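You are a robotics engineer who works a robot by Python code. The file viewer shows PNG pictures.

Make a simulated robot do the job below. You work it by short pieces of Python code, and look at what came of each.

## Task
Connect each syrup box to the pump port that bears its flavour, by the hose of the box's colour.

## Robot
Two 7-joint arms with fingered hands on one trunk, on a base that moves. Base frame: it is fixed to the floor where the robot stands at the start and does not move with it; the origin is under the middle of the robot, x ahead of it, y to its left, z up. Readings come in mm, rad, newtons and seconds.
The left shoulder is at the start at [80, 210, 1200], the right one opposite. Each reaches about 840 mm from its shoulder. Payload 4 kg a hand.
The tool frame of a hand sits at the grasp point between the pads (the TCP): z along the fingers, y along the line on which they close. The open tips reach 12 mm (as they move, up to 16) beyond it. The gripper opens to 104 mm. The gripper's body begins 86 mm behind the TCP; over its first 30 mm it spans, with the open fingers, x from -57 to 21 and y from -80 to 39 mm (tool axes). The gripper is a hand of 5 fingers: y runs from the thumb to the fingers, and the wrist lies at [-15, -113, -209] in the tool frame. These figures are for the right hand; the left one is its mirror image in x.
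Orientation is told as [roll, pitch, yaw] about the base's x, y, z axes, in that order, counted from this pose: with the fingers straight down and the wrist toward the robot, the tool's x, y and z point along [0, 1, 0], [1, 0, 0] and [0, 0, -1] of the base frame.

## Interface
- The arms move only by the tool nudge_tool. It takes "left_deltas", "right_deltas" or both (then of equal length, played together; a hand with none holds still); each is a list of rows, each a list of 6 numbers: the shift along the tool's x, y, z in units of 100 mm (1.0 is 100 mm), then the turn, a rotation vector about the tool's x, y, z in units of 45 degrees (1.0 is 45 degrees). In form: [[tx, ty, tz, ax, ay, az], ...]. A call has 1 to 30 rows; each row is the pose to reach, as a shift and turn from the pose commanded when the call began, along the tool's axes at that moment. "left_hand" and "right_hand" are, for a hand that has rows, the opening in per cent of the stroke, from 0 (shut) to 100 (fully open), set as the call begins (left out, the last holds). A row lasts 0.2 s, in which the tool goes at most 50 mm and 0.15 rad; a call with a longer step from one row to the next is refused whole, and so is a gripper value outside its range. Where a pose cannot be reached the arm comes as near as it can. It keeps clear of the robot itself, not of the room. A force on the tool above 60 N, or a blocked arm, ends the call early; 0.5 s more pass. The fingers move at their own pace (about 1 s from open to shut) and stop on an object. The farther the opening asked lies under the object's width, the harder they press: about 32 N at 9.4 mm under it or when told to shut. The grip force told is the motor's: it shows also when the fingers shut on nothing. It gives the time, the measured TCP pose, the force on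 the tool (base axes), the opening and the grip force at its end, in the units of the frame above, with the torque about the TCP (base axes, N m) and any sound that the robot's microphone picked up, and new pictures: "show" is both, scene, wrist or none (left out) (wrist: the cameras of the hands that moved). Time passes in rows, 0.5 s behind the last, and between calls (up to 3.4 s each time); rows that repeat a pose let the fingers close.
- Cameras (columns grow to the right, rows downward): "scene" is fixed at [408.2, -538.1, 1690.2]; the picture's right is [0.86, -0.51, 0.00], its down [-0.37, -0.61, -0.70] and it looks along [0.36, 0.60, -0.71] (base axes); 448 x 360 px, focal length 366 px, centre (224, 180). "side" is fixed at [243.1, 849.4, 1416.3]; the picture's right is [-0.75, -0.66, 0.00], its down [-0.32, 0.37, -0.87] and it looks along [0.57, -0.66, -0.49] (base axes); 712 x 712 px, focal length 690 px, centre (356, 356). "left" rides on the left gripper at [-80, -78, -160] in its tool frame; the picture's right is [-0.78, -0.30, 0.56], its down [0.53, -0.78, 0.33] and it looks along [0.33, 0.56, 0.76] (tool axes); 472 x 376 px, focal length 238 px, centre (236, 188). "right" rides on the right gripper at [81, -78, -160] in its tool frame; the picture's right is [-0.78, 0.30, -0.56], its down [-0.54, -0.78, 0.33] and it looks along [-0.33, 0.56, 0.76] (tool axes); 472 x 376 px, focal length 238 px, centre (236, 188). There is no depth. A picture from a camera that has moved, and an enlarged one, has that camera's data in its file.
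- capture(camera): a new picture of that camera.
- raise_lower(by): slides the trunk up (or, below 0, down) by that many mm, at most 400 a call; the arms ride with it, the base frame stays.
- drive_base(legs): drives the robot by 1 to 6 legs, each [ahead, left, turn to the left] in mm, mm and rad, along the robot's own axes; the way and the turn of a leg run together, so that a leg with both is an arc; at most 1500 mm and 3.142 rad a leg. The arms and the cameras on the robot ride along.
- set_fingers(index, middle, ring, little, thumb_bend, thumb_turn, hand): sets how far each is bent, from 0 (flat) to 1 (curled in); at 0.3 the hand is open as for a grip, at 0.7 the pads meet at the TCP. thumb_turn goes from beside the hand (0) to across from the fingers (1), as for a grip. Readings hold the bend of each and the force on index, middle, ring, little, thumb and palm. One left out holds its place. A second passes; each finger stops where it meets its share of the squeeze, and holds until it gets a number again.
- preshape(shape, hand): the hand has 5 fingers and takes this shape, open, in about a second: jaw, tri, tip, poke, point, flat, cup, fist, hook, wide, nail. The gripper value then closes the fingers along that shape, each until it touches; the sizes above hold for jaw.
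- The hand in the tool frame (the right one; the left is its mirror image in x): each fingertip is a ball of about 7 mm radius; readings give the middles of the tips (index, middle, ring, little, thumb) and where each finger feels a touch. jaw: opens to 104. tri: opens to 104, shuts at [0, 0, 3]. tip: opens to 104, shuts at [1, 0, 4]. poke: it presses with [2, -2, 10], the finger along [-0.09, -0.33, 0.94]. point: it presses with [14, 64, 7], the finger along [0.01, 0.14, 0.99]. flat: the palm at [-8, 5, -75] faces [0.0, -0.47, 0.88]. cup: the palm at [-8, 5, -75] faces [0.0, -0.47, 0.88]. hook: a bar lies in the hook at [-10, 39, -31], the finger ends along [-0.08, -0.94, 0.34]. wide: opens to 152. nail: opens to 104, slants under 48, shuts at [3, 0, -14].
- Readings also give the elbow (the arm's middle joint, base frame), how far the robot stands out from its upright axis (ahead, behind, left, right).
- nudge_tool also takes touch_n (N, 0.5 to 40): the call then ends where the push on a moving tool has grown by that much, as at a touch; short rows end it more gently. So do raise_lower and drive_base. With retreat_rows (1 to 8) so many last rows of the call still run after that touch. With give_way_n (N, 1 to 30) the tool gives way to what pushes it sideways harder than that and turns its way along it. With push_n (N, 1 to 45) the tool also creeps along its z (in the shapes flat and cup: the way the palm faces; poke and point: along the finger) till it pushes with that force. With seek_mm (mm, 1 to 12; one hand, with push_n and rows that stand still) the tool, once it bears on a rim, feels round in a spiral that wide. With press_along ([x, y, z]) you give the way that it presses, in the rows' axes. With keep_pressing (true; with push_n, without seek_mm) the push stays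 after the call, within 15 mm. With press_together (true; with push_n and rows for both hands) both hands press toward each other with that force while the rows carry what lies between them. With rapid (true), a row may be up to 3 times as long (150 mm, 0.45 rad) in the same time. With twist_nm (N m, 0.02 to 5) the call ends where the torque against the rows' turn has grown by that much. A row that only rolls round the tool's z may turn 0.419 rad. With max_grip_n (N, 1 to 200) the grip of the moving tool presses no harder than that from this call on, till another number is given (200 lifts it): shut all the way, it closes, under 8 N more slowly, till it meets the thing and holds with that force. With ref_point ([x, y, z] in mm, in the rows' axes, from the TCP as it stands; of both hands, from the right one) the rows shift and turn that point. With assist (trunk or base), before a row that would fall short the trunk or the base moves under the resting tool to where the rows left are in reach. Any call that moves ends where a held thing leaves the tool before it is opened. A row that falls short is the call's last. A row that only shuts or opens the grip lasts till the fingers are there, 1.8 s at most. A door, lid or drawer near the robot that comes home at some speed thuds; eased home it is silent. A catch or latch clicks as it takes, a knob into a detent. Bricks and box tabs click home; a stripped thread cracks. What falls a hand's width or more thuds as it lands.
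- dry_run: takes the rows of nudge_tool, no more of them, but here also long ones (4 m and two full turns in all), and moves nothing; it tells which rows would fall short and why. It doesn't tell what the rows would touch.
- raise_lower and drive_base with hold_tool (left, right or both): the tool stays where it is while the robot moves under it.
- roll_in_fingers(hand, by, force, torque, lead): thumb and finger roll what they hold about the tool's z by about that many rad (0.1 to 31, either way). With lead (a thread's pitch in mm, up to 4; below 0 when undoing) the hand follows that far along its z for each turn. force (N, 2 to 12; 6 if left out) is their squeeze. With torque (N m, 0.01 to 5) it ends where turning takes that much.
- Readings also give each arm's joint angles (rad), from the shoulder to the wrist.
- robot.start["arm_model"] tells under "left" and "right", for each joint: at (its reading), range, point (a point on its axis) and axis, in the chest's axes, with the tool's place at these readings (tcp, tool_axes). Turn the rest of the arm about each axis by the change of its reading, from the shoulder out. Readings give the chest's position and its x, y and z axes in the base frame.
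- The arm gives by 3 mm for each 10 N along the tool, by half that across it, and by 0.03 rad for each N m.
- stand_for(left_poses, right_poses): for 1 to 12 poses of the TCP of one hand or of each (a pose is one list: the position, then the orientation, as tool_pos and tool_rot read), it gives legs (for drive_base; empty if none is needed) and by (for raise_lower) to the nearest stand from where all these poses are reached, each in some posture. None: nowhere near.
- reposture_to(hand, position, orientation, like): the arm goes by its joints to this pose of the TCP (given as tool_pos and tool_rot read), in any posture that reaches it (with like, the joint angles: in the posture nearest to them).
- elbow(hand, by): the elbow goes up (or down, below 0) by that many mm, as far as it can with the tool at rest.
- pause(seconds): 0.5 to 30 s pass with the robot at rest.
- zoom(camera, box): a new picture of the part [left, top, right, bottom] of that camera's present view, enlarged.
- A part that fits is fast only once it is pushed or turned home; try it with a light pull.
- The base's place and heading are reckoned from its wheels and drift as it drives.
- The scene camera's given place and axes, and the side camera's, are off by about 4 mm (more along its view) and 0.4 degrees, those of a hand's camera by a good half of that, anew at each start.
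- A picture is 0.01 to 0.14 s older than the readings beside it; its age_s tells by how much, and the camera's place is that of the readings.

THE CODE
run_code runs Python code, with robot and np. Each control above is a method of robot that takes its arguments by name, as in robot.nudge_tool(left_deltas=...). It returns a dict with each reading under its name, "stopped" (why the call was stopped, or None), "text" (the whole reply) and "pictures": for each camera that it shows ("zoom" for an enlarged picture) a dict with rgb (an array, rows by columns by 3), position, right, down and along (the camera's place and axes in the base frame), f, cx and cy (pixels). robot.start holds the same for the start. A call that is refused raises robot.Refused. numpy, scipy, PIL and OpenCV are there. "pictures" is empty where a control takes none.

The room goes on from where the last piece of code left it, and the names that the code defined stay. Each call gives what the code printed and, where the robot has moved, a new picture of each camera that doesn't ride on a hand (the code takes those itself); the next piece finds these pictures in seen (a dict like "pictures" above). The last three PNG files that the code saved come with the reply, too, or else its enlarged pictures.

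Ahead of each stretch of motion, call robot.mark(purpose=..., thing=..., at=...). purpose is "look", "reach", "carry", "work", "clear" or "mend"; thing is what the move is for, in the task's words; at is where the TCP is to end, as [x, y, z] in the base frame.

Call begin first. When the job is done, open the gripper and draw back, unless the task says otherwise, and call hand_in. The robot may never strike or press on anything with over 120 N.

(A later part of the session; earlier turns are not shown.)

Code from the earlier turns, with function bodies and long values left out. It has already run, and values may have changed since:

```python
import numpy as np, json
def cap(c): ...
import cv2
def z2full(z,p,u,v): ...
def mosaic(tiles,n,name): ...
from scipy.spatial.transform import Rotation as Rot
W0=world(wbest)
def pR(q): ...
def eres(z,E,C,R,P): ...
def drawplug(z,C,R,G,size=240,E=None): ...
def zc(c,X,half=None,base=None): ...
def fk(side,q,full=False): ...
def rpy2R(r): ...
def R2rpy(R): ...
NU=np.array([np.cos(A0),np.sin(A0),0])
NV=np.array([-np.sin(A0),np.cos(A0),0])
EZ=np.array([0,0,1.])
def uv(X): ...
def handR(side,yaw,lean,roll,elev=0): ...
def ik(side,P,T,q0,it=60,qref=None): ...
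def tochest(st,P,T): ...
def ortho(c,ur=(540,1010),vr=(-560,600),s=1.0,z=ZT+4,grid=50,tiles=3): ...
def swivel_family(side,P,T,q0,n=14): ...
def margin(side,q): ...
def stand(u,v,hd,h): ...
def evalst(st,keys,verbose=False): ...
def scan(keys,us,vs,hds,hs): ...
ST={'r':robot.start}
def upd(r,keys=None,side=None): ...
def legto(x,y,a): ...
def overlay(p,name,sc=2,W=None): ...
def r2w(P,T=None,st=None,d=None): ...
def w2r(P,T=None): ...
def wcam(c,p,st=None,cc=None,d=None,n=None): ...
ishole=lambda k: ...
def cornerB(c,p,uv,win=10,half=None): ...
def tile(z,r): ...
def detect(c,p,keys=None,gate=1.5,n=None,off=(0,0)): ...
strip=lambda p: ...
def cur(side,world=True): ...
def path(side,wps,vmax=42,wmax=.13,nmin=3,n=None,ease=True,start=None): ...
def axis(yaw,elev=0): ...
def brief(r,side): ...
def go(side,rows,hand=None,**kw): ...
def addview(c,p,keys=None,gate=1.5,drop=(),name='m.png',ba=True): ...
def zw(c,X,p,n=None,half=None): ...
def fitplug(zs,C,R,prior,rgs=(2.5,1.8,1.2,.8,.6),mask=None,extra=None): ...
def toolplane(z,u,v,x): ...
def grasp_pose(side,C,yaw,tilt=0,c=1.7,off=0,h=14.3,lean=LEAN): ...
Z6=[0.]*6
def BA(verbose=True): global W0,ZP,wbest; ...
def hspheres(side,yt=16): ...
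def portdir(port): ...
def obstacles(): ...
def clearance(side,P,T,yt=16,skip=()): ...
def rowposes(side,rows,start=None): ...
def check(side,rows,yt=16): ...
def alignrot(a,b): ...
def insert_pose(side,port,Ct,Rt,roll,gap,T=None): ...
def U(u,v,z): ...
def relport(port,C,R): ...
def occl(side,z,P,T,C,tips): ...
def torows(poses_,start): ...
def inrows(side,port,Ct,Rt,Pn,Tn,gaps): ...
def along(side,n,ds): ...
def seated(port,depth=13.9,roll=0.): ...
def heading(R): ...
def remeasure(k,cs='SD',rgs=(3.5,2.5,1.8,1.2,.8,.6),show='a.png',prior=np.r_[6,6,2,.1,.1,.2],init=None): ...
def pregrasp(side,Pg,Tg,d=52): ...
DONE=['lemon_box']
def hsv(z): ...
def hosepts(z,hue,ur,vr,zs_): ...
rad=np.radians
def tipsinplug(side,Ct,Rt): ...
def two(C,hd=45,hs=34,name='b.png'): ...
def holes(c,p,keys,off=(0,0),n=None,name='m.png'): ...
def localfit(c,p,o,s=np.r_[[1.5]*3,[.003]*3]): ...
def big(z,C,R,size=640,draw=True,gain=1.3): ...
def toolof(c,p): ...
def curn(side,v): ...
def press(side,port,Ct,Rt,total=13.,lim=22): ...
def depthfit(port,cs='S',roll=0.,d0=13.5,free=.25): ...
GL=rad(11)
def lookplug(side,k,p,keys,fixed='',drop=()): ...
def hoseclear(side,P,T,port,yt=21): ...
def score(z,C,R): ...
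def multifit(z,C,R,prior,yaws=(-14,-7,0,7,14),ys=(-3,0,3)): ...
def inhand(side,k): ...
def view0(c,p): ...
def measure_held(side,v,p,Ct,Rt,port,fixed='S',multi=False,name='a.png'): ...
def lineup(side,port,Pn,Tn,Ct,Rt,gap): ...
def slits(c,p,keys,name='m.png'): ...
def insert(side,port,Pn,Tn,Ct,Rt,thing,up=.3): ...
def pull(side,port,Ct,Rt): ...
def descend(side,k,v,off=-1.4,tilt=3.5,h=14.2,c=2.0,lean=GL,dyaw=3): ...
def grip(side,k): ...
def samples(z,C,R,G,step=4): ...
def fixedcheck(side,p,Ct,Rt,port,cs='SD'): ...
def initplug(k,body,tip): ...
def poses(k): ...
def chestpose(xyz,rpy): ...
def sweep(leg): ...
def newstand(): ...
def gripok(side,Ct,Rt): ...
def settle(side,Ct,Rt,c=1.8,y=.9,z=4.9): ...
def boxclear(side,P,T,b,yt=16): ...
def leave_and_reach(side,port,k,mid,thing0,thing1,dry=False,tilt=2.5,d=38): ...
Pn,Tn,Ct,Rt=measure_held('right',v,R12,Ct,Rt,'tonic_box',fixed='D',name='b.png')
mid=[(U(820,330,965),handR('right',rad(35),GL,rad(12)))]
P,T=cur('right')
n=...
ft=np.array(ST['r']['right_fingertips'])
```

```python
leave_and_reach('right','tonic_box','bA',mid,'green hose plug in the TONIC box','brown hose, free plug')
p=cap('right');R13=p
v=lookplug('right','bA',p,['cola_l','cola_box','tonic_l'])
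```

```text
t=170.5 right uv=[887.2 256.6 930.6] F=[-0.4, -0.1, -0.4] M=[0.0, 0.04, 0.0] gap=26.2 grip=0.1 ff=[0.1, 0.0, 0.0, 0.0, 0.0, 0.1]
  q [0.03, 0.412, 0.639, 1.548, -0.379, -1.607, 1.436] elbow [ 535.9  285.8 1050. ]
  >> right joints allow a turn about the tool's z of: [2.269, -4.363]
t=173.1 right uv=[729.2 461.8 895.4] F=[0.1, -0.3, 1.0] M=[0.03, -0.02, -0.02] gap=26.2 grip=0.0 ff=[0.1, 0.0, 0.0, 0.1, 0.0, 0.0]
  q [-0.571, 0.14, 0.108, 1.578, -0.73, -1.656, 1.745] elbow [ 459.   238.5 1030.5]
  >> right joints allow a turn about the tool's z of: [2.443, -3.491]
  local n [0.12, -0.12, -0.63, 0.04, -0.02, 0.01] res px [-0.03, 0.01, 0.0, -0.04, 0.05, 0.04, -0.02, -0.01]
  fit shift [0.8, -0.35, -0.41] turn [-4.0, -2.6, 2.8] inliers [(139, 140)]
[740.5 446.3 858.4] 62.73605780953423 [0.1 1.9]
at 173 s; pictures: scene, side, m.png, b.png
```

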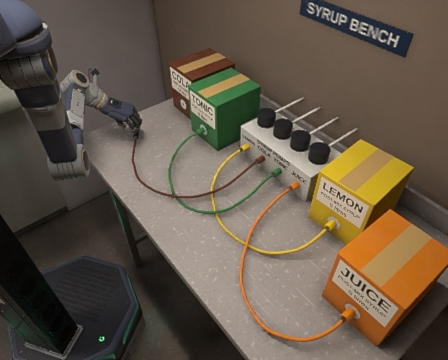

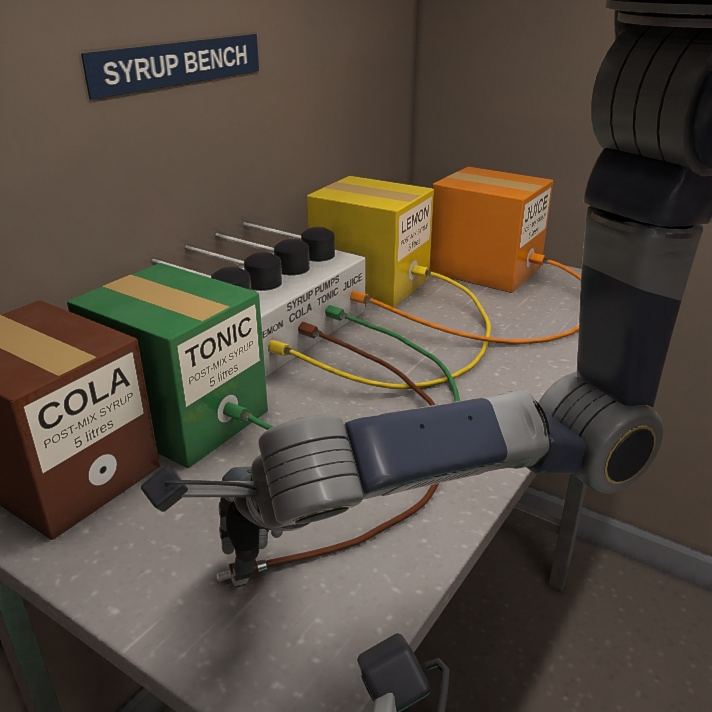

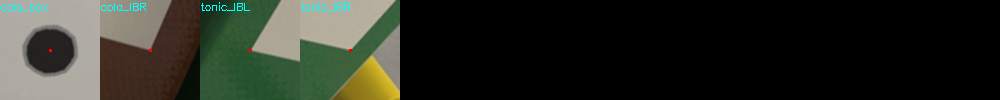

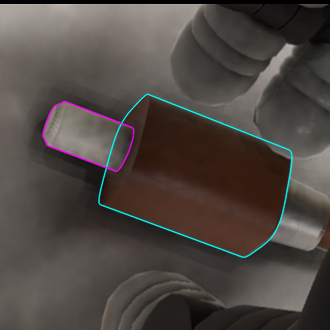

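```python
Ct,Rt=descend('right','bA',v,h=12.7,tilt=3,c=1.5)
print(gripok('right',Ct,Rt))
```

```text
every row is in reach
right 
t=175.5 right uv=[739.7 446.5 862.8] F=[-0.4, 0.0, 3.4] M=[0.01, 0.06, 0.0] gap=26.1 grip=0.0 ff=[0.0, 0.4, 0.0, 0.1, 2.7, 0.0]
  q [-0.534, 0.077, 0.126, 1.531, -0.723, -1.513, 1.742] elbow [ 450.8  221.2 1028.9]
  >> right joints allow a turn about the tool's z of: [2.443, -4.014]
  touch [None, [-15.1, 18.2, 12.2], None, None, [-4.6, -23.4, 12.5]]
  best score 151
in tool [-1.4  0.2  4.7] [0.982, -0.054, 0.182] lean 10.5
tips in plug frame [[6.5, -19.8, 4.6], [-11.3, -19.4, 2.1], [-27.7, -18.6, 2.0], [-45.1, -17.8, 11.6], [3.2, 21.2, -0.9]]
c -0.6 y 0.2 z 4.7
False
at 176 s; pictures: scene, side, a.png
```

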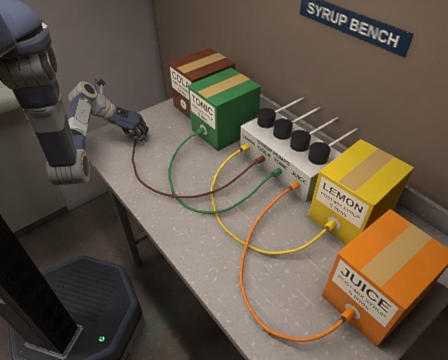

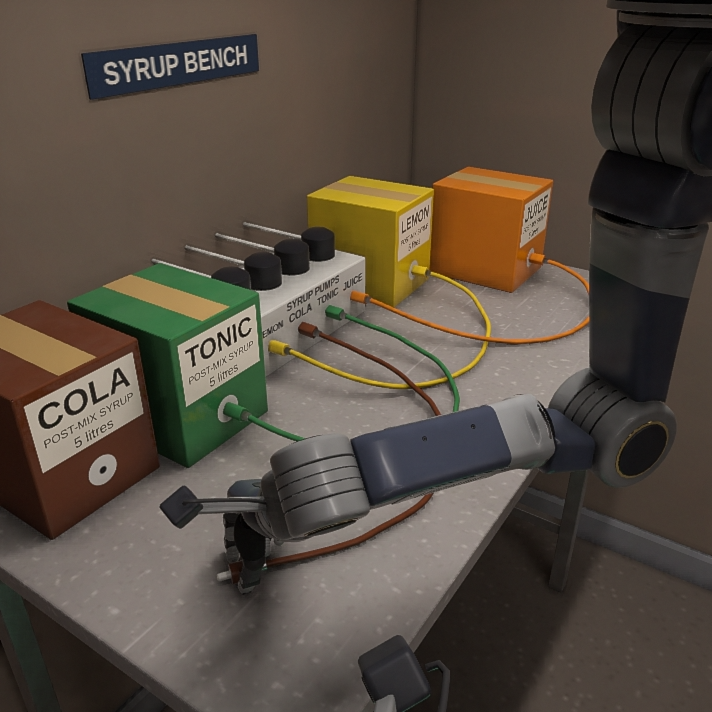

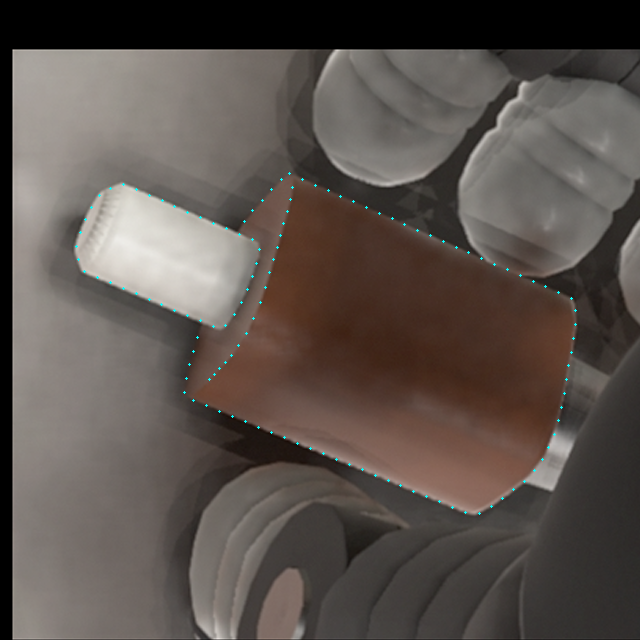

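```python
P,T=cur('right');a_=Rt[:,0];d=a_*(Ct@a_-1.9)+np.array([0,Ct[1]-.7,0]);dw=T@d;dw[2]=.5
r=go('right',[np.r_[T.T@dw/100,0,0,0].tolist()],touch_n=4)
Ct,Rt=inhand('right','bA');okk=gripok('right',Ct,Rt);print(okk)
if okk: Ct,Rt=grip('right','bA')
```

```text
t=176.4 right uv=[737.8 444.3 864.5] F=[-0.3, -0.7, 0.6] M=[0.02, -0.03, -0.01] gap=27.1 grip=0.0 ff=[0.1, 0.9, 0.0, 0.1, 0.0, 0.0]
  q [-0.538, 0.068, 0.124, 1.541, -0.723, -1.517, 1.744] elbow [ 448.9  221.5 1028. ]
  >> right joints allow a turn about the tool's z of: [2.443, -2.094]
  best score 149
in tool [1.4 0.6 5.3] [0.982, -0.054, 0.181] lean 10.4
tips in plug frame [[3.6, -19.3, 4.6], [-14.1, -18.9, 2.1], [-30.5, -18.1, 2.0], [-48.0, -17.3, 11.6], [-1.6, 20.6, -1.4]]
c 2.3 y 0.6 z 5.3
True
t=177.9 right uv=[737.8 444.3 865. ] F=[0.4, -0.4, 3.1] M=[-0.04, 0.0, 0.02] gap=10.2 grip=31.8 ff=[17.9, 11.0, 0.6, 0.1, 30.5, 0.0]
  q [-0.538, 0.068, 0.124, 1.541, -0.724, -1.518, 1.742] elbow [ 448.9  221.5 1028. ]
  >> right joints allow a turn about the tool's z of: [2.443, -2.094]
[[9.4, 12.2, 3.8], [-11.1, 14.1, 4.4], [-27.8, 8.8, 1.1], [-42.8, 8.5, -11.7], [1.3, -12.4, 1.9]] [[9.4, 9.0, 4.3], [-10.9, 9.7, 6.2], [-32.1, 7.4, 9.5], None, [1.9, -7.8, 3.1]]
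  best score 128
in tool [3.2 1.3 6.1] [0.988, -0.027, 0.151] lean 8.7
tips in plug frame [[5.5, -10.5, 4.7], [-14.8, -12.3, 1.2], [-31.6, -6.5, 1.2], [-48.4, -4.3, 11.3], [-2.2, 14.2, 1.9]]
at 178 s; pictures: scene, side, a.png
```

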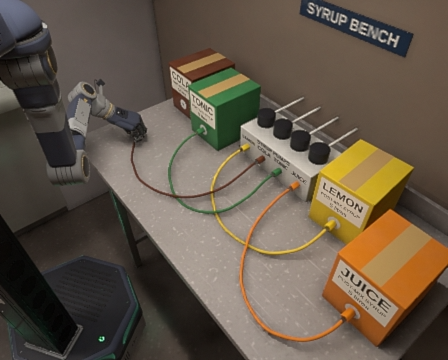

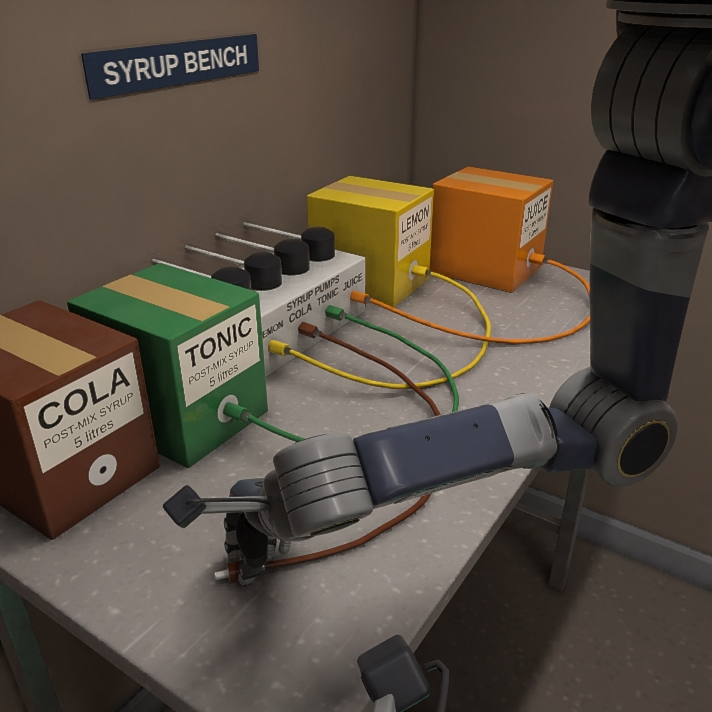

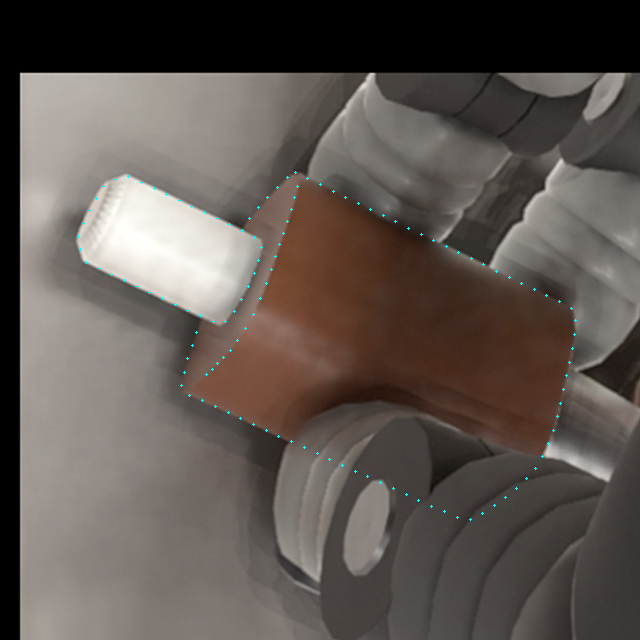

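```python
Rt_=Rot.from_euler('z',rad(5)).as_matrix()@Rt
for roll in (15,20,25,30):
    Pi,Ti=insert_pose('right','cola_box',Ct,Rt_,roll,38);Pe,Te=insert_pose('right','cola_box',Ct,Rt_,roll,-14)
    S_=hspheres('right',14);X=S_[:,:3]@Te.T+Pe
    print(roll,uv(Pi),[ (b,boxclear('right',Pe,Te,b,14)) for b in ('tonic','cola')],'cam z',X[22,2].round(),clearance('right',Pe,Te,14,skip=(0,1,2,3,12,13)))
    P,T=cur('right')
    wps=[(P+EZ*35+NU*6,T),(U(835,458,920),Rot.from_rotvec(Rot.from_matrix(Ti@T.T).as_rotvec()*.65).as_matrix()@T),(Pi,Ti)]
    rows=path('right',wps);check('right',rows,14)
    print(robot.dry_run(right_deltas=torows([(Pi,Ti),(Pe,Te)],(P,T)))['text'].split('fingertips')[0])
```

```text
15 [882.6 449.8 905.4] [('tonic', (38.4, 6)), ('cola', (1.5, 1))] cam z 1104.0 (8.6, 'cola', 16)
10 rows [(158.1, 'tonic', 5), (147.8, 'tonic', 5), (131.8, 'tonic', 5), (119.9, 'tonic', 5), (108.4, 'tonic', 2), (96.2, 'tonic', 3), (81.9, 'tonic', 3), (62.7, 'cola', 22), (47.7, 'cola', 22), (41.8, 'cola', 22)]
every row is in reach
right 
every row is in reach
right 
20 [882.6 449.3 905.4] [('tonic', (32.7, 6)), ('cola', (1.5, 1))] cam z 1107.0 (8.6, 'cola', 16)
11 rows [(158.2, 'tonic', 5), (150.2, 'tonic', 5), (134.1, 'tonic', 5), (122.9, 'tonic', 5), (112.6, 'tonic', 2), (100.9, 'tonic', 3), (88.5, 'tonic', 3), (75.0, 'tonic', 3), (60.9, 'tonic', 3), (49.5, 'cola', 22), (44.2, 'cola', 22)]
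every row is in reach
right 
every row is in reach
right 
25 [882.6 448.9 905.3] [('tonic', (27.4, 6)), ('cola', (1.5, 1))] cam z 1108.0 (8.6, 'cola', 16)
11 rows [(158.1, 'tonic', 5), (149.2, 'tonic', 5), (133.3, 'tonic', 5), (122.1, 'tonic', 5), (111.0, 'tonic', 3), (98.3, 'tonic', 3), (85.6, 'tonic', 3), (71.7, 'tonic', 3), (57.2, 'tonic', 3), (46.2, 'tonic', 3), (41.2, 'tonic', 3)]
every row is in reach
right 
every row is in reach
right 
30 [882.6 448.4 905.2] [('tonic', (22.6, 6)), ('cola', (1.5, 1))] cam z 1107.0 (8.6, 'cola', 16)
11 rows [(158.1, 'tonic', 5), (148.0, 'tonic', 5), (132.4, 'tonic', 5), (121.2, 'tonic', 5), (108.8, 'tonic', 3), (95.8, 'tonic', 3), (82.8, 'tonic', 3), (68.6, 'tonic', 3), (53.8, 'tonic', 3), (42.7, 'tonic', 3), (37.5, 'tonic', 3)]
every row is in reach
right 
every row is in reach
right
at 178 s; pictures: scene, side
```

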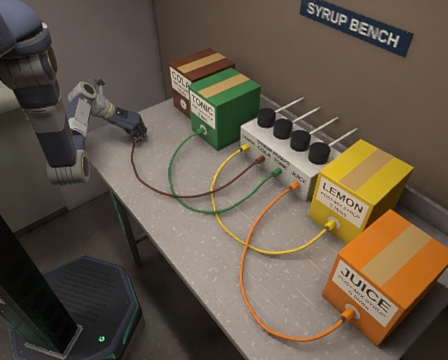

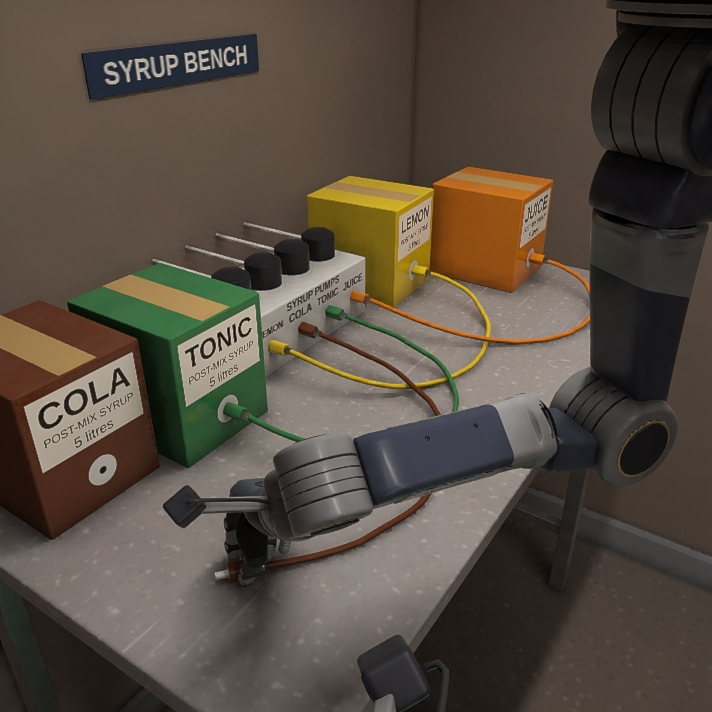

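```python
Pi,Ti=insert_pose('right','cola_box',Ct,Rt_,22,38);P,T=cur('right')
wps=[(P+EZ*30+NU*6,T),(U(830,455,912),Rot.from_rotvec(Rot.from_matrix(Ti@T.T).as_rotvec()*.65).as_matrix()@T),(Pi,Ti)]
rows=path('right',wps,vmax=32,wmax=.11);check('right',rows,14)
robot.mark(purpose='carry',thing='brown hose plug to the COLA box',at=w2r(Pi).round().tolist())
r=go('right',rows);print(r['right_fingertips'],r.get('right_touch'))
R14=cap('right')
zz=slits('R',R14,['cola_box','cola_lBL','cola_lBR'])
```

```text
12 rows [(158.2, 'tonic', 5), (151.8, 'tonic', 5), (136.9, 'tonic', 5), (127.2, 'tonic', 5), (118.2, 'tonic', 2), (108.1, 'tonic', 3), (97.0, 'tonic', 3), (85.1, 'tonic', 3), (71.9, 'tonic', 3), (58.4, 'tonic', 3), (48.3, 'tonic', 3), (43.6, 'tonic', 3)]
every row is in reach
right 
t=180.8 right uv=[883.  448.3 903.2] F=[1.0, 0.0, 0.0] M=[0.0, -0.01, 0.01] gap=4.1 grip=22.8 ff=[15.0, 8.1, 0.0, 0.0, 23.6, 0.1]
  q [-0.223, 0.648, 0.436, 1.091, -0.557, -1.648, 2.021] elbow [ 558.2  346.9 1078.8]
  >> right joints allow a turn about the tool's z of: [1.396, -4.887]
[[4.6, 13.8, 5.2], [-11.9, 11.1, 4.0], [-26.9, 5.4, -0.8], [-43.9, 5.5, -12.2], [2.8, -12.8, 3.7]] [[4.9, 9.9, 4.8], [-10.8, 7.5, 4.8], None, None, [2.2, -9.9, 4.4]]
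cola_box [237.9 186.4]
cola_lBL [231.7 184.4]
cola_lBR [235.8 187. ]
at 181 s; pictures: scene, side, m.png
```

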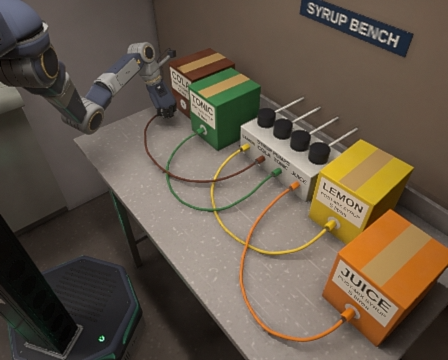

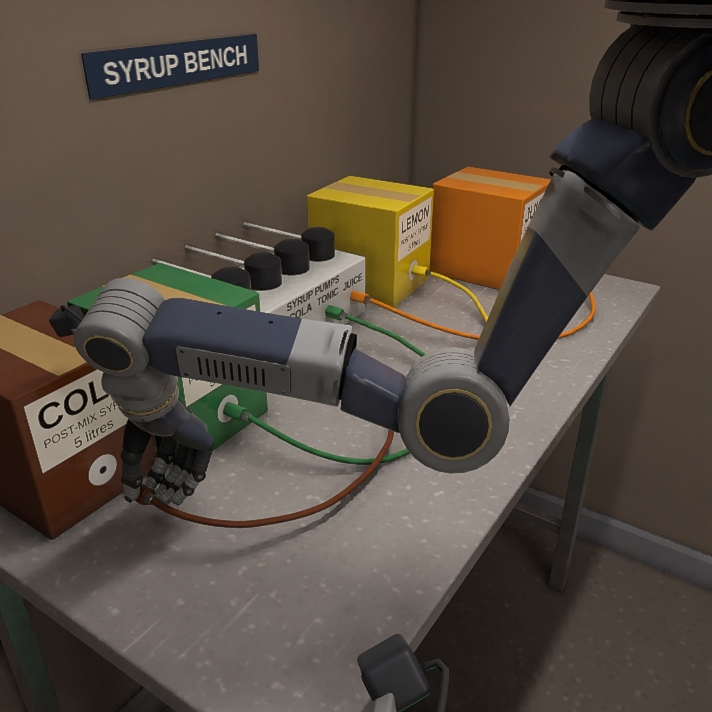

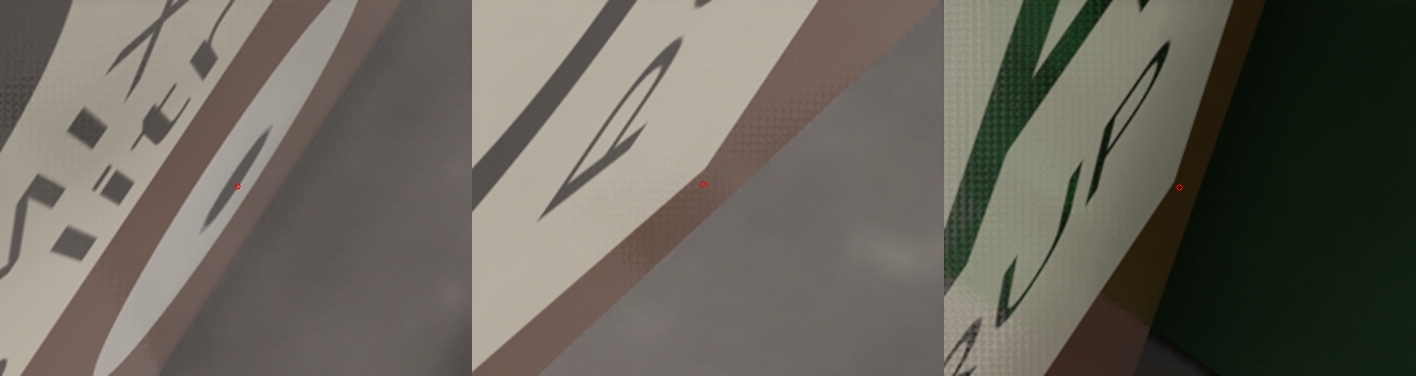

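```python
v=localfit('R',R14,{k:z2full(zz[k],R14,*w) for k,w in {'cola_box':(236.3,179),'cola_lBL':(233,170),'cola_lBR':(230.5,183)}.items()},np.r_[1.2,1.2,.8,.002,.002,.002])
Ct0,Rt0=Ct.copy(),Rt.copy()
Pn,Tn,Ct,Rt=measure_held('right',v,R14,Ct,Rt_,'cola_box',fixed='D',multi=True,name='b.png')
tl=[cv2.resize(zz[k]['rgb'][110:270,155:315],None,fx=3,fy=3,interpolation=cv2.INTER_CUBIC) for k in zz];mosaic(tl,3,'m.png')
```

```text
local n [0.47, 0.45, -0.66, -0.03, -0.02, 0.02] res px [-0.04, 0.06, 0.01, -0.02, 0.03, -0.03]
  best score 111
  tip vs cola_box: depth -38.31 left -0.99 up -4.87 | yaw -3.7 elev -5.0
  fit shift [-0.01, 0.07, -0.21] turn [8.1, -0.0, -0.3] inliers [(101, 123), (56, 60)]
  tip vs cola_box: depth -38.34 left -1.00 up -5.09 | yaw -4.1 elev -5.1
  in tool [2.8 0.5 6.7] [0.964, 0.162, 0.208]
tips in plug frame [[3.6, -12.3, 4.2], [-13.0, -12.7, 1.9], [-29.4, -9.4, 2.8], [-48.2, -11.1, 10.8], [-2.8, 13.3, 0.4]]
at 181 s; pictures: b.png, m.png
```

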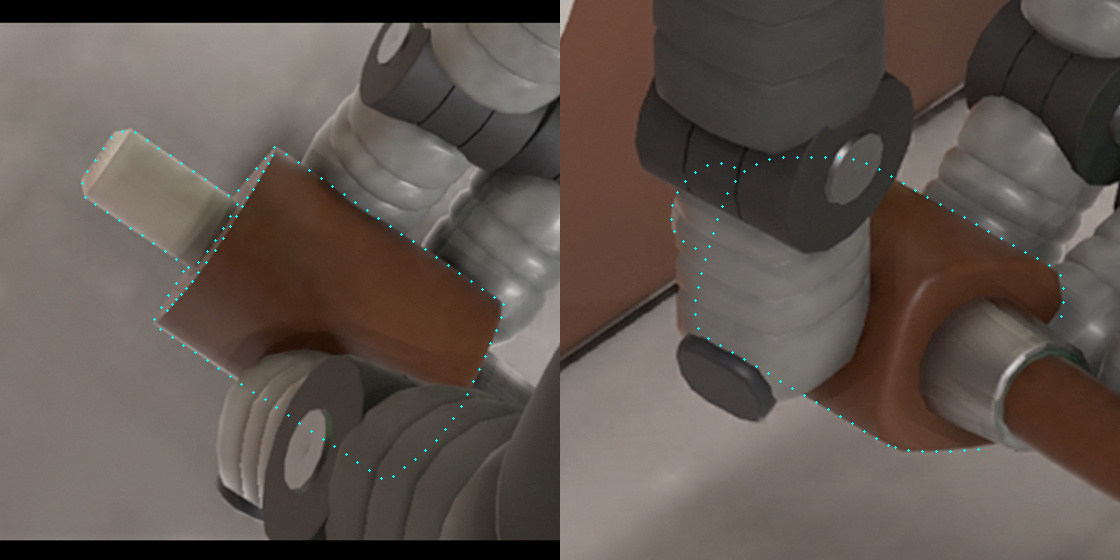

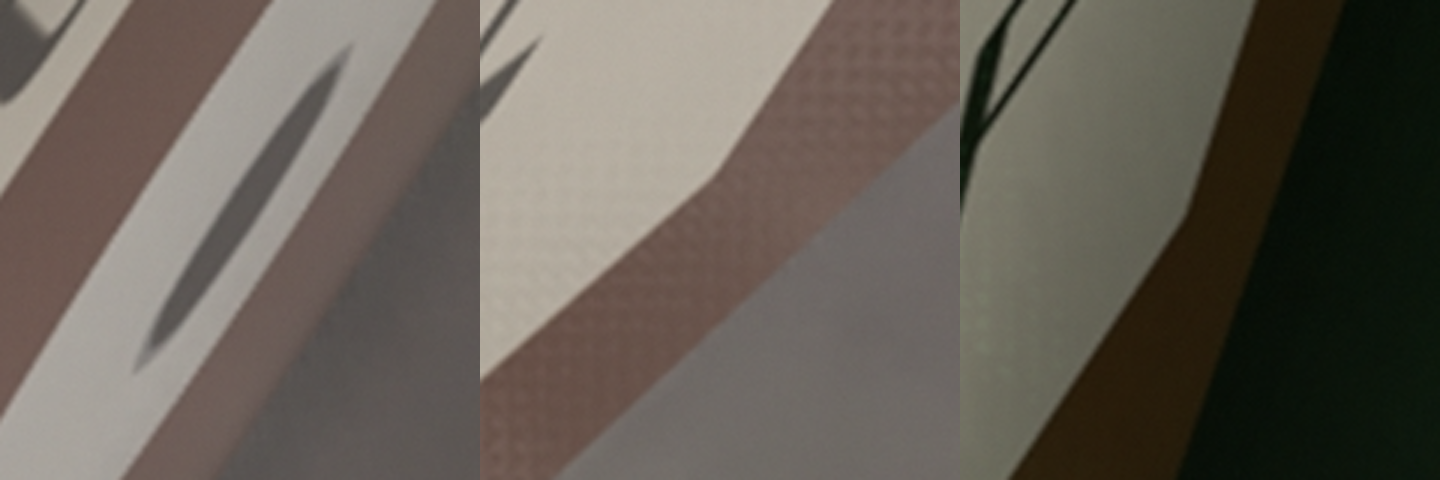

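```python
Pe,Te=insert_pose('right','cola_box',Ct,Rt,0,-14,T=Tn);print([(b,boxclear('right',Pe,Te,b,13.5)) for b in ('tonic','cola')])
R15=lineup('right','cola_box',Pn,Tn,Ct,Rt,11)
zz=slits('R',R15,['cola_box','cola_lBL','cola_lBR'])
tl=[cv2.resize(zz[k]['rgb'][110:270,155:315],None,fx=3,fy=3,interpolation=cv2.INTER_CUBIC) for k in zz];mosaic(tl,3,'b.png')
```

```text
[('tonic', (27.7, 6)), ('cola', (-0.4, 1))]
t=181.8 right uv=[908.6 449.5 904.9] F=[-0.1, 0.4, 0.7] M=[0.0, 0.01, 0.01] gap=4.1 grip=22.0 ff=[15.1, 8.0, 0.1, 0.0, 23.4, 0.1]
  q [-0.194, 0.648, 0.408, 1.077, -0.572, -1.539, 1.974] elbow [ 562.6  343.7 1079.2]
  >> right joints allow a turn about the tool's z of: [1.571, -4.712]
[[4.6, 13.8, 5.2], [-11.9, 11.1, 4.0], [-26.9, 5.4, -0.8], [-43.9, 5.5, -12.2], [2.8, -12.8, 3.7]]
cola_box [237.8 187.6]
cola_lBL [239.7 187.5]
cola_lBR [231.6 184.4]
at 182 s; pictures: scene, side, m.png, b.png
```

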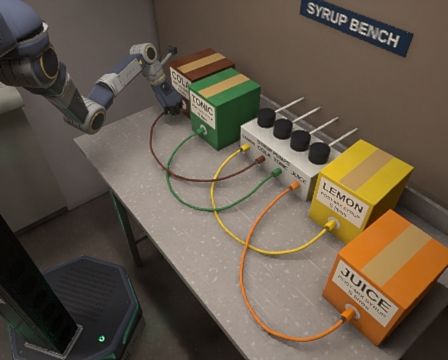

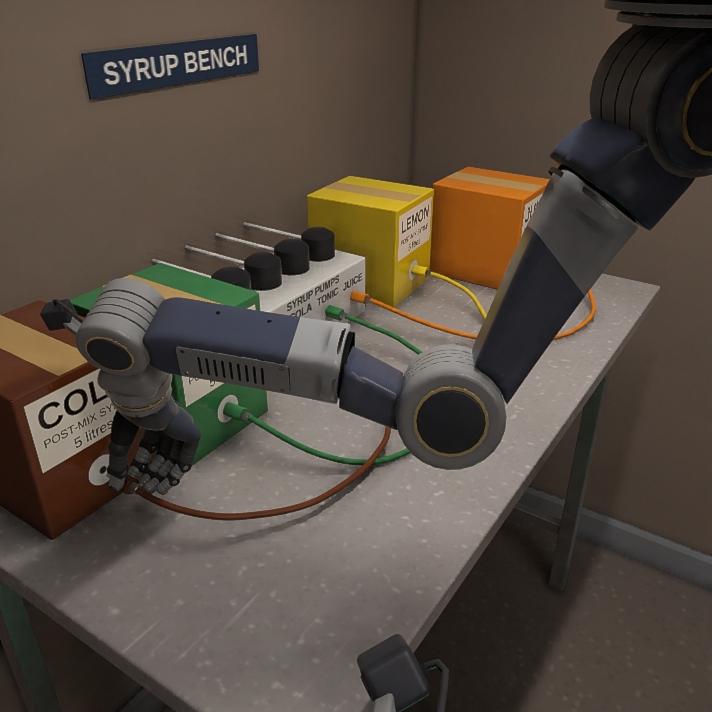

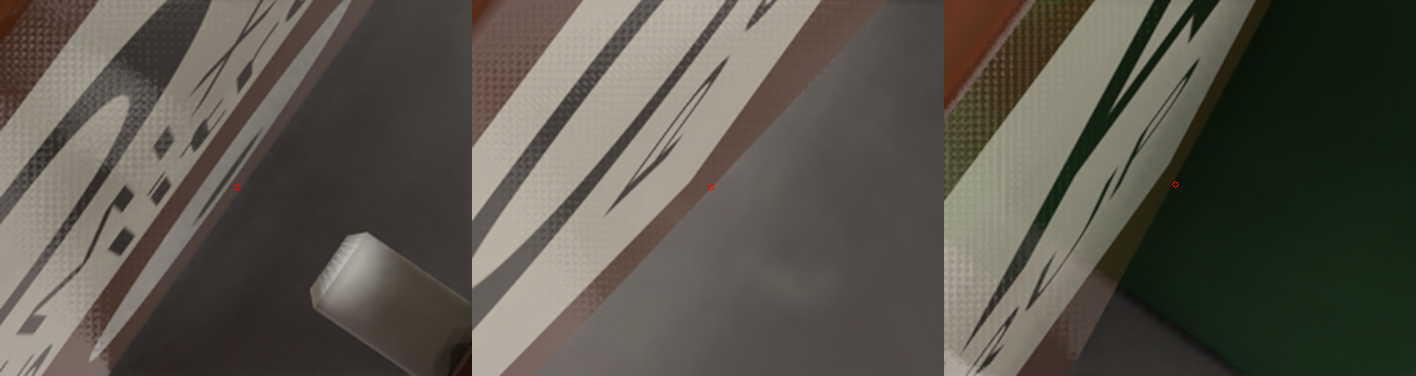

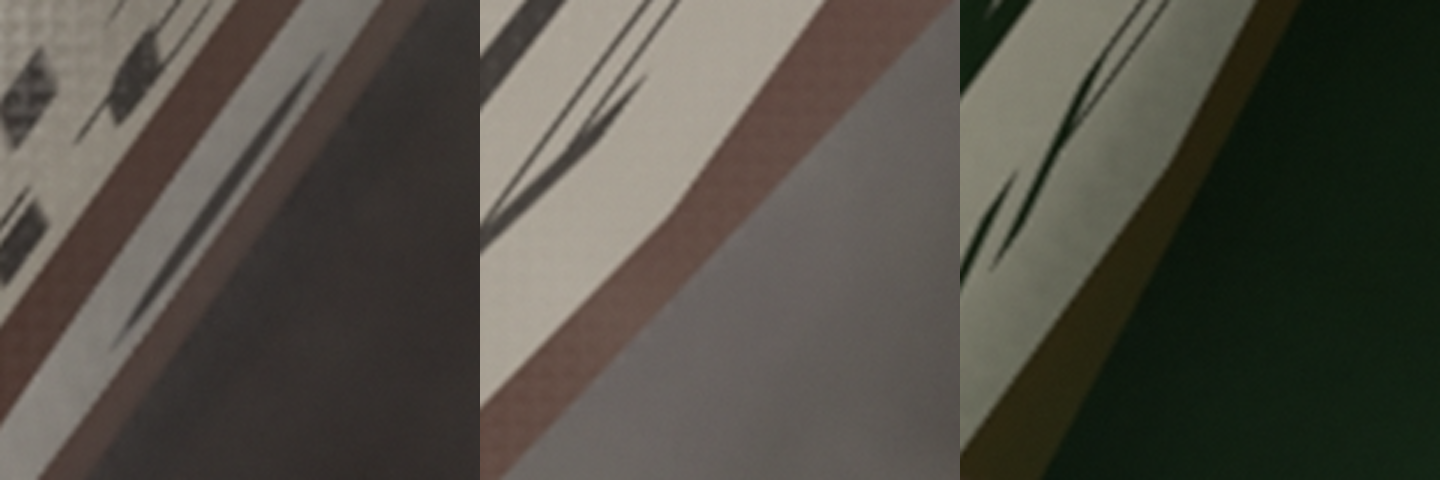

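```python
v=localfit('R',R15,{k:z2full(zz[k],R15,*w) for k,w in {'cola_box':(227.5,177.2),'cola_lBL':(217.4,182.4),'cola_lBR':(224,167)}.items()},np.r_[1.2,1.2,.8,.002,.002,.002])
Pn,Tn,Ct,Rt=measure_held('right',v,R15,Ct,Rt,'cola_box',fixed='D',name='b.png')
P,T=cur('right');relport('cola_box',P+T@Ct,T@Rt)
```

```text
local n [0.63, 0.9, 1.43, -0.02, 0.0, -0.03] res px [-0.05, 0.05, 0.03, -0.02, 0.01, -0.01]
  fit shift [-0.02, -0.26, -0.1] turn [-6.9, -0.0, 0.4] inliers [(109, 119)]
  tip vs cola_box: depth -11.52 left 1.15 up 0.55 | yaw 0.3 elev 0.1
  fit shift [-0.0, 0.06, -0.19] turn [7.5, 0.0, -0.4] inliers [(102, 121), (43, 61)]
  tip vs cola_box: depth -11.52 left 1.13 up 0.29 | yaw -0.0 elev -0.1
  in tool [2.7 0.7 7. ] [0.964, 0.163, 0.209]
tips in plug frame [[3.6, -12.0, 4.6], [-13.0, -12.5, 2.4], [-29.4, -9.2, 3.2], [-48.2, -10.8, 11.3], [-2.8, 13.6, 0.5]]
  tip vs cola_box: depth -12.09 left 1.79 up -0.88 | yaw -0.0 elev -0.3
at 182 s; pictures: b.png
```

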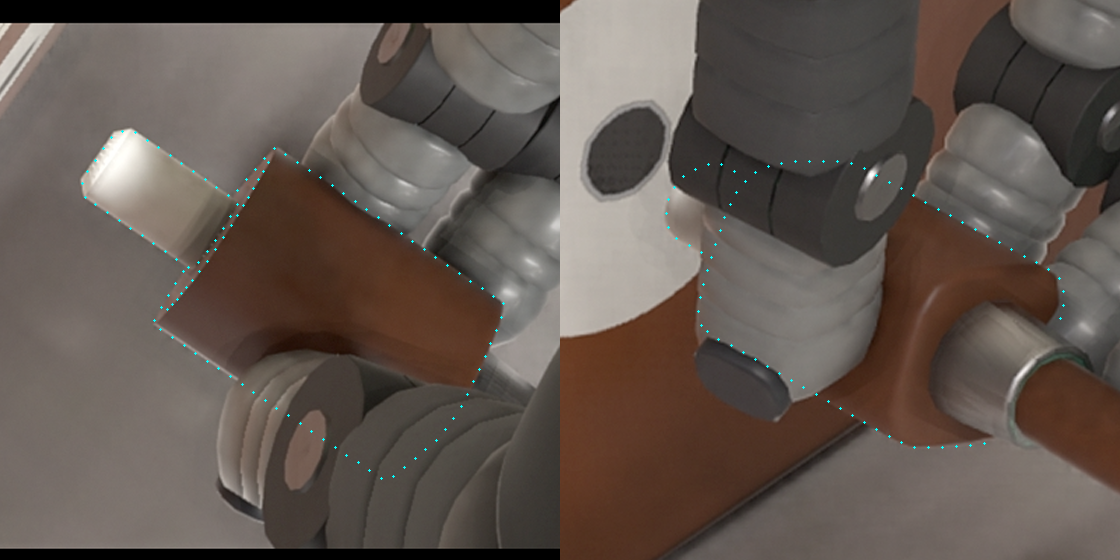

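```python
ok=insert('right','cola_box',Pn,Tn,Ct,Rt,'brown hose plug into the COLA box',up=.6);print(ok)
```

```text
t=183.5 right uv=[927.8 446.4 905.9] F=[-3.6, -0.4, -0.3] M=[0.02, -0.03, 0.03] gap=3.2 grip=32.1 ff=[19.0, 10.6, 0.0, 0.1, 31.5, 0.1]
  q [-0.15, 0.7, 0.405, 0.995, -0.585, -1.504, 1.962] elbow [ 577.6  349.  1088.7]
  >> right joints allow a turn about the tool's z of: [1.396, -4.363]
  tip vs cola_box: depth 7.11 left -1.29 up 0.19 | yaw -0.2 elev -0.2
t=185.1 right uv=[934.9 445.9 905.2] F=[-13.8, -2.7, 1.4] M=[0.0, -0.01, -0.04] gap=1.8 grip=31.7 ff=[21.5, 10.3, 0.4, 0.0, 34.5, 0.0]
  q [-0.12, 0.74, 0.403, 0.925, -0.593, -1.485, 1.96] elbow [ 586.7  349.7 1095.7]
  >> right joints allow a turn about the tool's z of: [1.047, -3.84]
  >> heard: snap
  tip vs cola_box: depth 14.25 left -1.71 up -0.80 | yaw -0.1 elev -0.7
[[6.5, 9.5, 4.7], [-12.5, 6.1, 5.0], [-22.9, 1.7, 2.0], None, [0.5, -9.4, 3.8]]
True
at 185 s; pictures: scene, side
```

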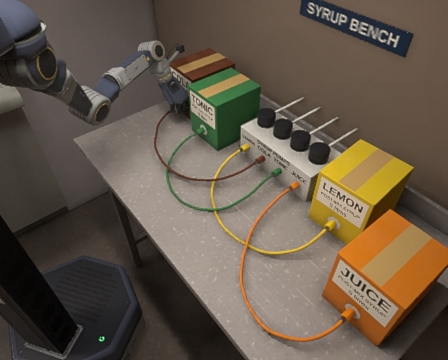

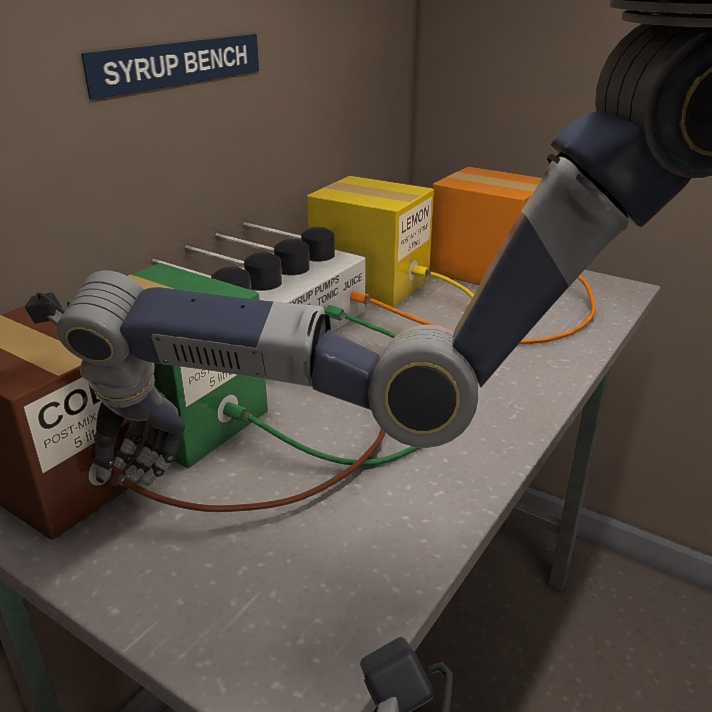

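```python
pull('right','cola_box',Ct,Rt)
mosaic(depthfit('cola_box','D',22),1,'a.png')
P,T=cur('right');n=axis(portdir('cola_box'))
w0=(P-T[:,2]*30-n*7,T)
wps=[(U(850,425,985),T),(U(735,380,1040),handR('right',rad(20),rad(15),rad(15)))]
check('right',path('right',[w0]+wps),21)
print(cur('left')[0],uv(cur('left')[0]))
```

```text
t=186.0 right uv=[934.7 445.9 904.7] F=[2.7, 1.5, 0.1] M=[-0.01, -0.04, 0.02] gap=1.5 grip=32.4 ff=[19.0, 10.6, 0.1, 0.0, 32.2, 0.0]
  q [-0.138, 0.71, 0.405, 0.979, -0.586, -1.492, 1.96] elbow [ 584.   346.2 1092.1]
  >> right joints allow a turn about the tool's z of: [1.396, -4.363]
  tip vs cola_box: depth 14.01 left -1.62 up -0.98 | yaw -0.0 elev -0.1
pull N 2.9
  fit shift [0.83, -0.25, 0.37] turn [9.2, 1.0, 0.6] inliers [(45, 47)]
  tip vs cola_box: depth 14.33 left 0.11 up -0.04 | yaw 1.0 elev -0.6
9 rows [(2.5, 'cola', 1), (15.2, 'tonic', 3), (25.3, 'tonic', 3), (49.6, 'tonic', 2), (75.6, 'tonic', 2), (103.2, 'tonic', 2), (131.5, 'tonic', 1), (153.0, 'tonic', 1), (163.4, 'tonic', 1)]
every row is in reach
right 
[ 424.5  873.  1064.1] [ 530.6  812.9 1064.1]
at 186 s; pictures: scene, side, a.png
```

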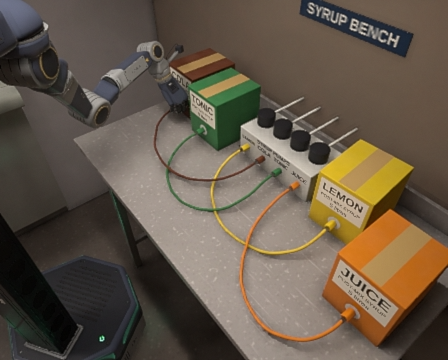

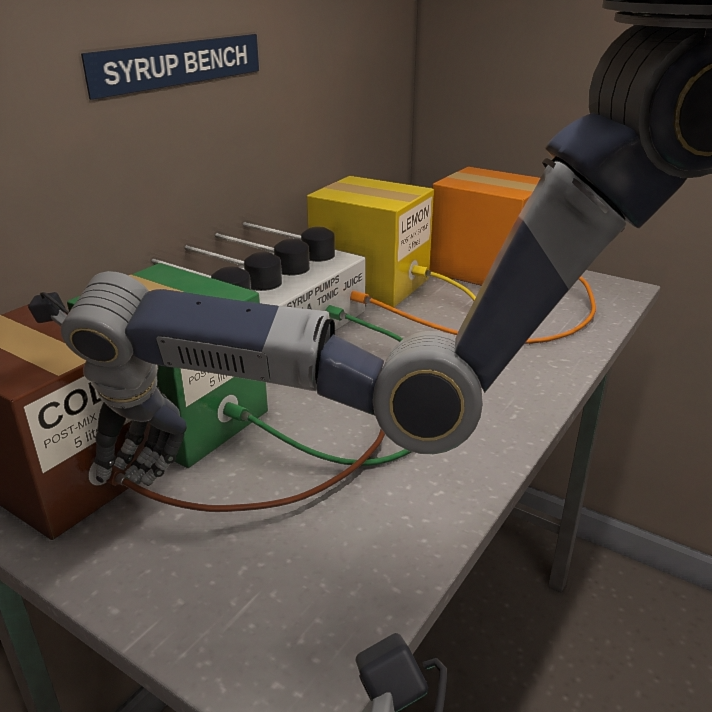

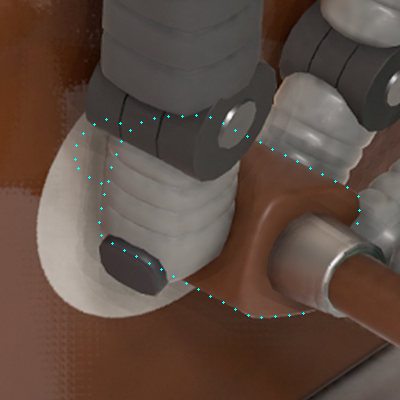

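```python
DONE.append('cola_box')
P,T=cur('right');n=axis(portdir('cola_box'))
w0=(P-T[:,2]*26-n*7,T);w1=(U(865,432,962),T);w2=(U(700,380,1050),handR('right',rad(25),rad(15),rad(12)))
rows=[Z6,Z6]+path('right',[w0,w1],vmax=25,ease=False);check('right',rows,21)
robot.mark(purpose='clear',thing='brown hose plug in the COLA box',at=w2r(w2[0]).round().tolist())
r=go('right',rows,25)
rows=path('right',[w2]);check('right',rows,45)
r=go('right',rows,70)
```

```text
6 rows [(-1.6, 'cola', 1), (-1.6, 'cola', 1), (8.1, 'cola', 1), (18.0, 'tonic', 3), (29.0, 'tonic', 3), (47.8, 'tonic', 3)]
every row is in reach
right 
t=188.5 right uv=[861.6 432.6 963.6] F=[-1.2, -0.6, 0.4] M=[0.06, 0.01, 0.02] gap=25.3 grip=0.0 ff=[0.0, 0.0, 0.0, 0.1, 0.1, 0.0]
  q [-0.274, 0.557, 0.403, 1.419, -0.562, -1.78, 1.906] elbow [ 537.6  331.  1067. ]
  >> right joints allow a turn about the tool's z of: [1.92, -5.061]
7 rows [(50.6, 'tonic', 1), (69.3, 'tonic', 1), (97.2, 'tonic', 1), (126.5, 'tonic', 1), (156.1, 'tonic', 1), (178.3, 'tonic', 1), (188.8, 'tonic', 1)]
every row is in reach
right 
t=190.3 right uv=[ 698.7  378.  1050.4] F=[0.4, 0.1, 0.7] M=[0.0, -0.02, -0.02] gap=73.8 grip=0.0 ff=[0.2, 0.0, 0.0, 0.0, 0.0, 0.0]
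  q [-1.185, 0.504, 1.056, 2.089, -1.101, -2.019, 1.484] elbow [ 403.1  347.  1062.4]
  >> right joints allow a turn about the tool's z of: [2.967, -2.094]
at 190 s; pictures: scene, side
```

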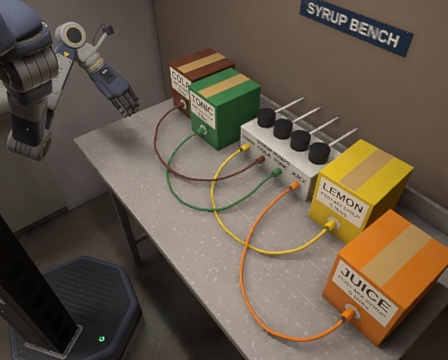

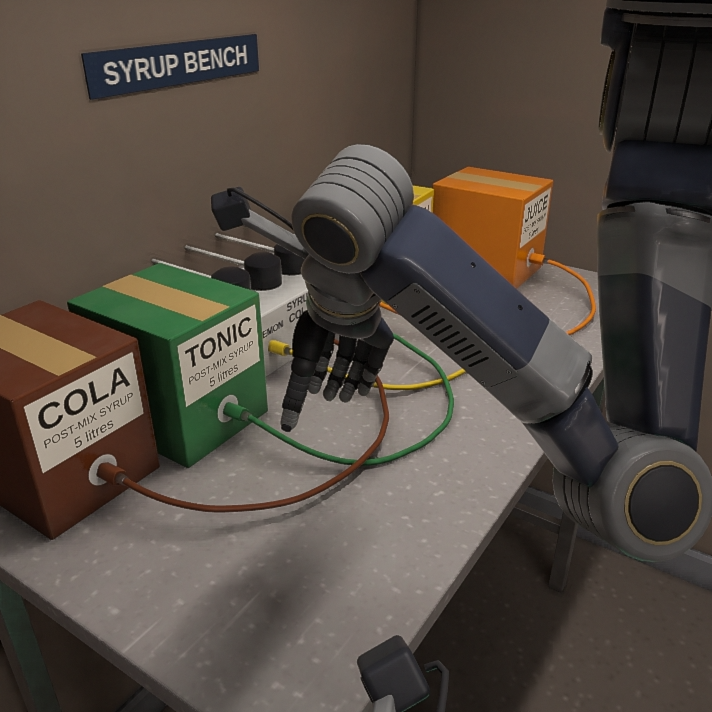

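```python
tl=[]
for port,c in [('cola_box','D'),('tonic_box','D'),('p_lemon','S'),('p_cola','S'),('p_tonic','S'),('p_juice','S'),('lemon_box','S'),('juice_box','S')]:
    try: tl+=depthfit(port,c,22)
    except Exception as e: print(port,e)
mosaic(tl,4,'a.png')
z=robot.zoom(camera='scene',box=[228,105,338,205])['pictures']['zoom']['rgb']
s0=robot.start['pictures']['scene']['rgb'];s1=cap('scene')['rgb']
d0=robot.start['pictures']['side']['rgb'];d1=cap('side')['rgb']
from PIL import Image
Image.fromarray(cv2.resize(z,None,fx=2,fy=2,interpolation=cv2.INTER_CUBIC)).save('m.png')
a=cv2.resize(cv2.addWeighted(s0,.5,s1,.5,0),(886,712),interpolation=cv2.INTER_CUBIC);b=cv2.addWeighted(d0,.5,d1,.5,0)
Image.fromarray(np.hstack([a,b])).save('b.png')
```

```text
  fit shift [0.13, -0.34, 0.48] turn [8.9, 1.2, 0.4] inliers [(74, 74)]
  tip vs cola_box: depth 13.63 left -0.08 up -0.12 | yaw 0.9 elev -0.9
  fit shift [0.41, -0.02, 0.04] turn [12.5, 0.1, -0.4] inliers [(76, 81)]
  tip vs tonic_box: depth 13.90 left -0.17 up -0.07 | yaw -0.3 elev -0.2
  fit shift [0.77, 0.06, 0.0] turn [-0.3, 0.8, 0.1] inliers [(81, 83)]
  tip vs p_lemon: depth 14.27 left 0.23 up -0.30 | yaw 0.4 elev -0.7
  fit shift [0.59, -0.36, -0.1] turn [-4.4, -1.2, 0.5] inliers [(54, 89)]
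  tip vs p_cola: depth 14.08 left -0.28 up 0.38 | yaw 0.0 elev 1.3
  fit shift [0.67, 0.06, -0.02] turn [-45.2, 0.5, 0.2] inliers [(78, 87)]
  tip vs p_tonic: depth 14.16 left 0.14 up -0.22 | yaw 0.2 elev -0.5
  fit shift [0.61, -0.18, -0.05] turn [3.9, -1.0, 0.5] inliers [(81, 90)]
  tip vs p_juice: depth 14.10 left -0.14 up 0.42 | yaw 0.0 elev 1.1
  fit shift [0.62, 0.37, -0.04] turn [26.2, 0.8, -1.1] inliers [(83, 93)]
  tip vs lemon_box: depth 14.12 left 0.16 up -0.52 | yaw -0.4 elev -1.3
  fit shift [0.62, 0.27, -0.1] turn [28.5, 0.6, -1.1] inliers [(86, 93)]
  tip vs juice_box: depth 14.12 left 0.04 up -0.50 | yaw -0.5 elev -1.1
at 190 s; pictures: a.png, m.png, b.png
```

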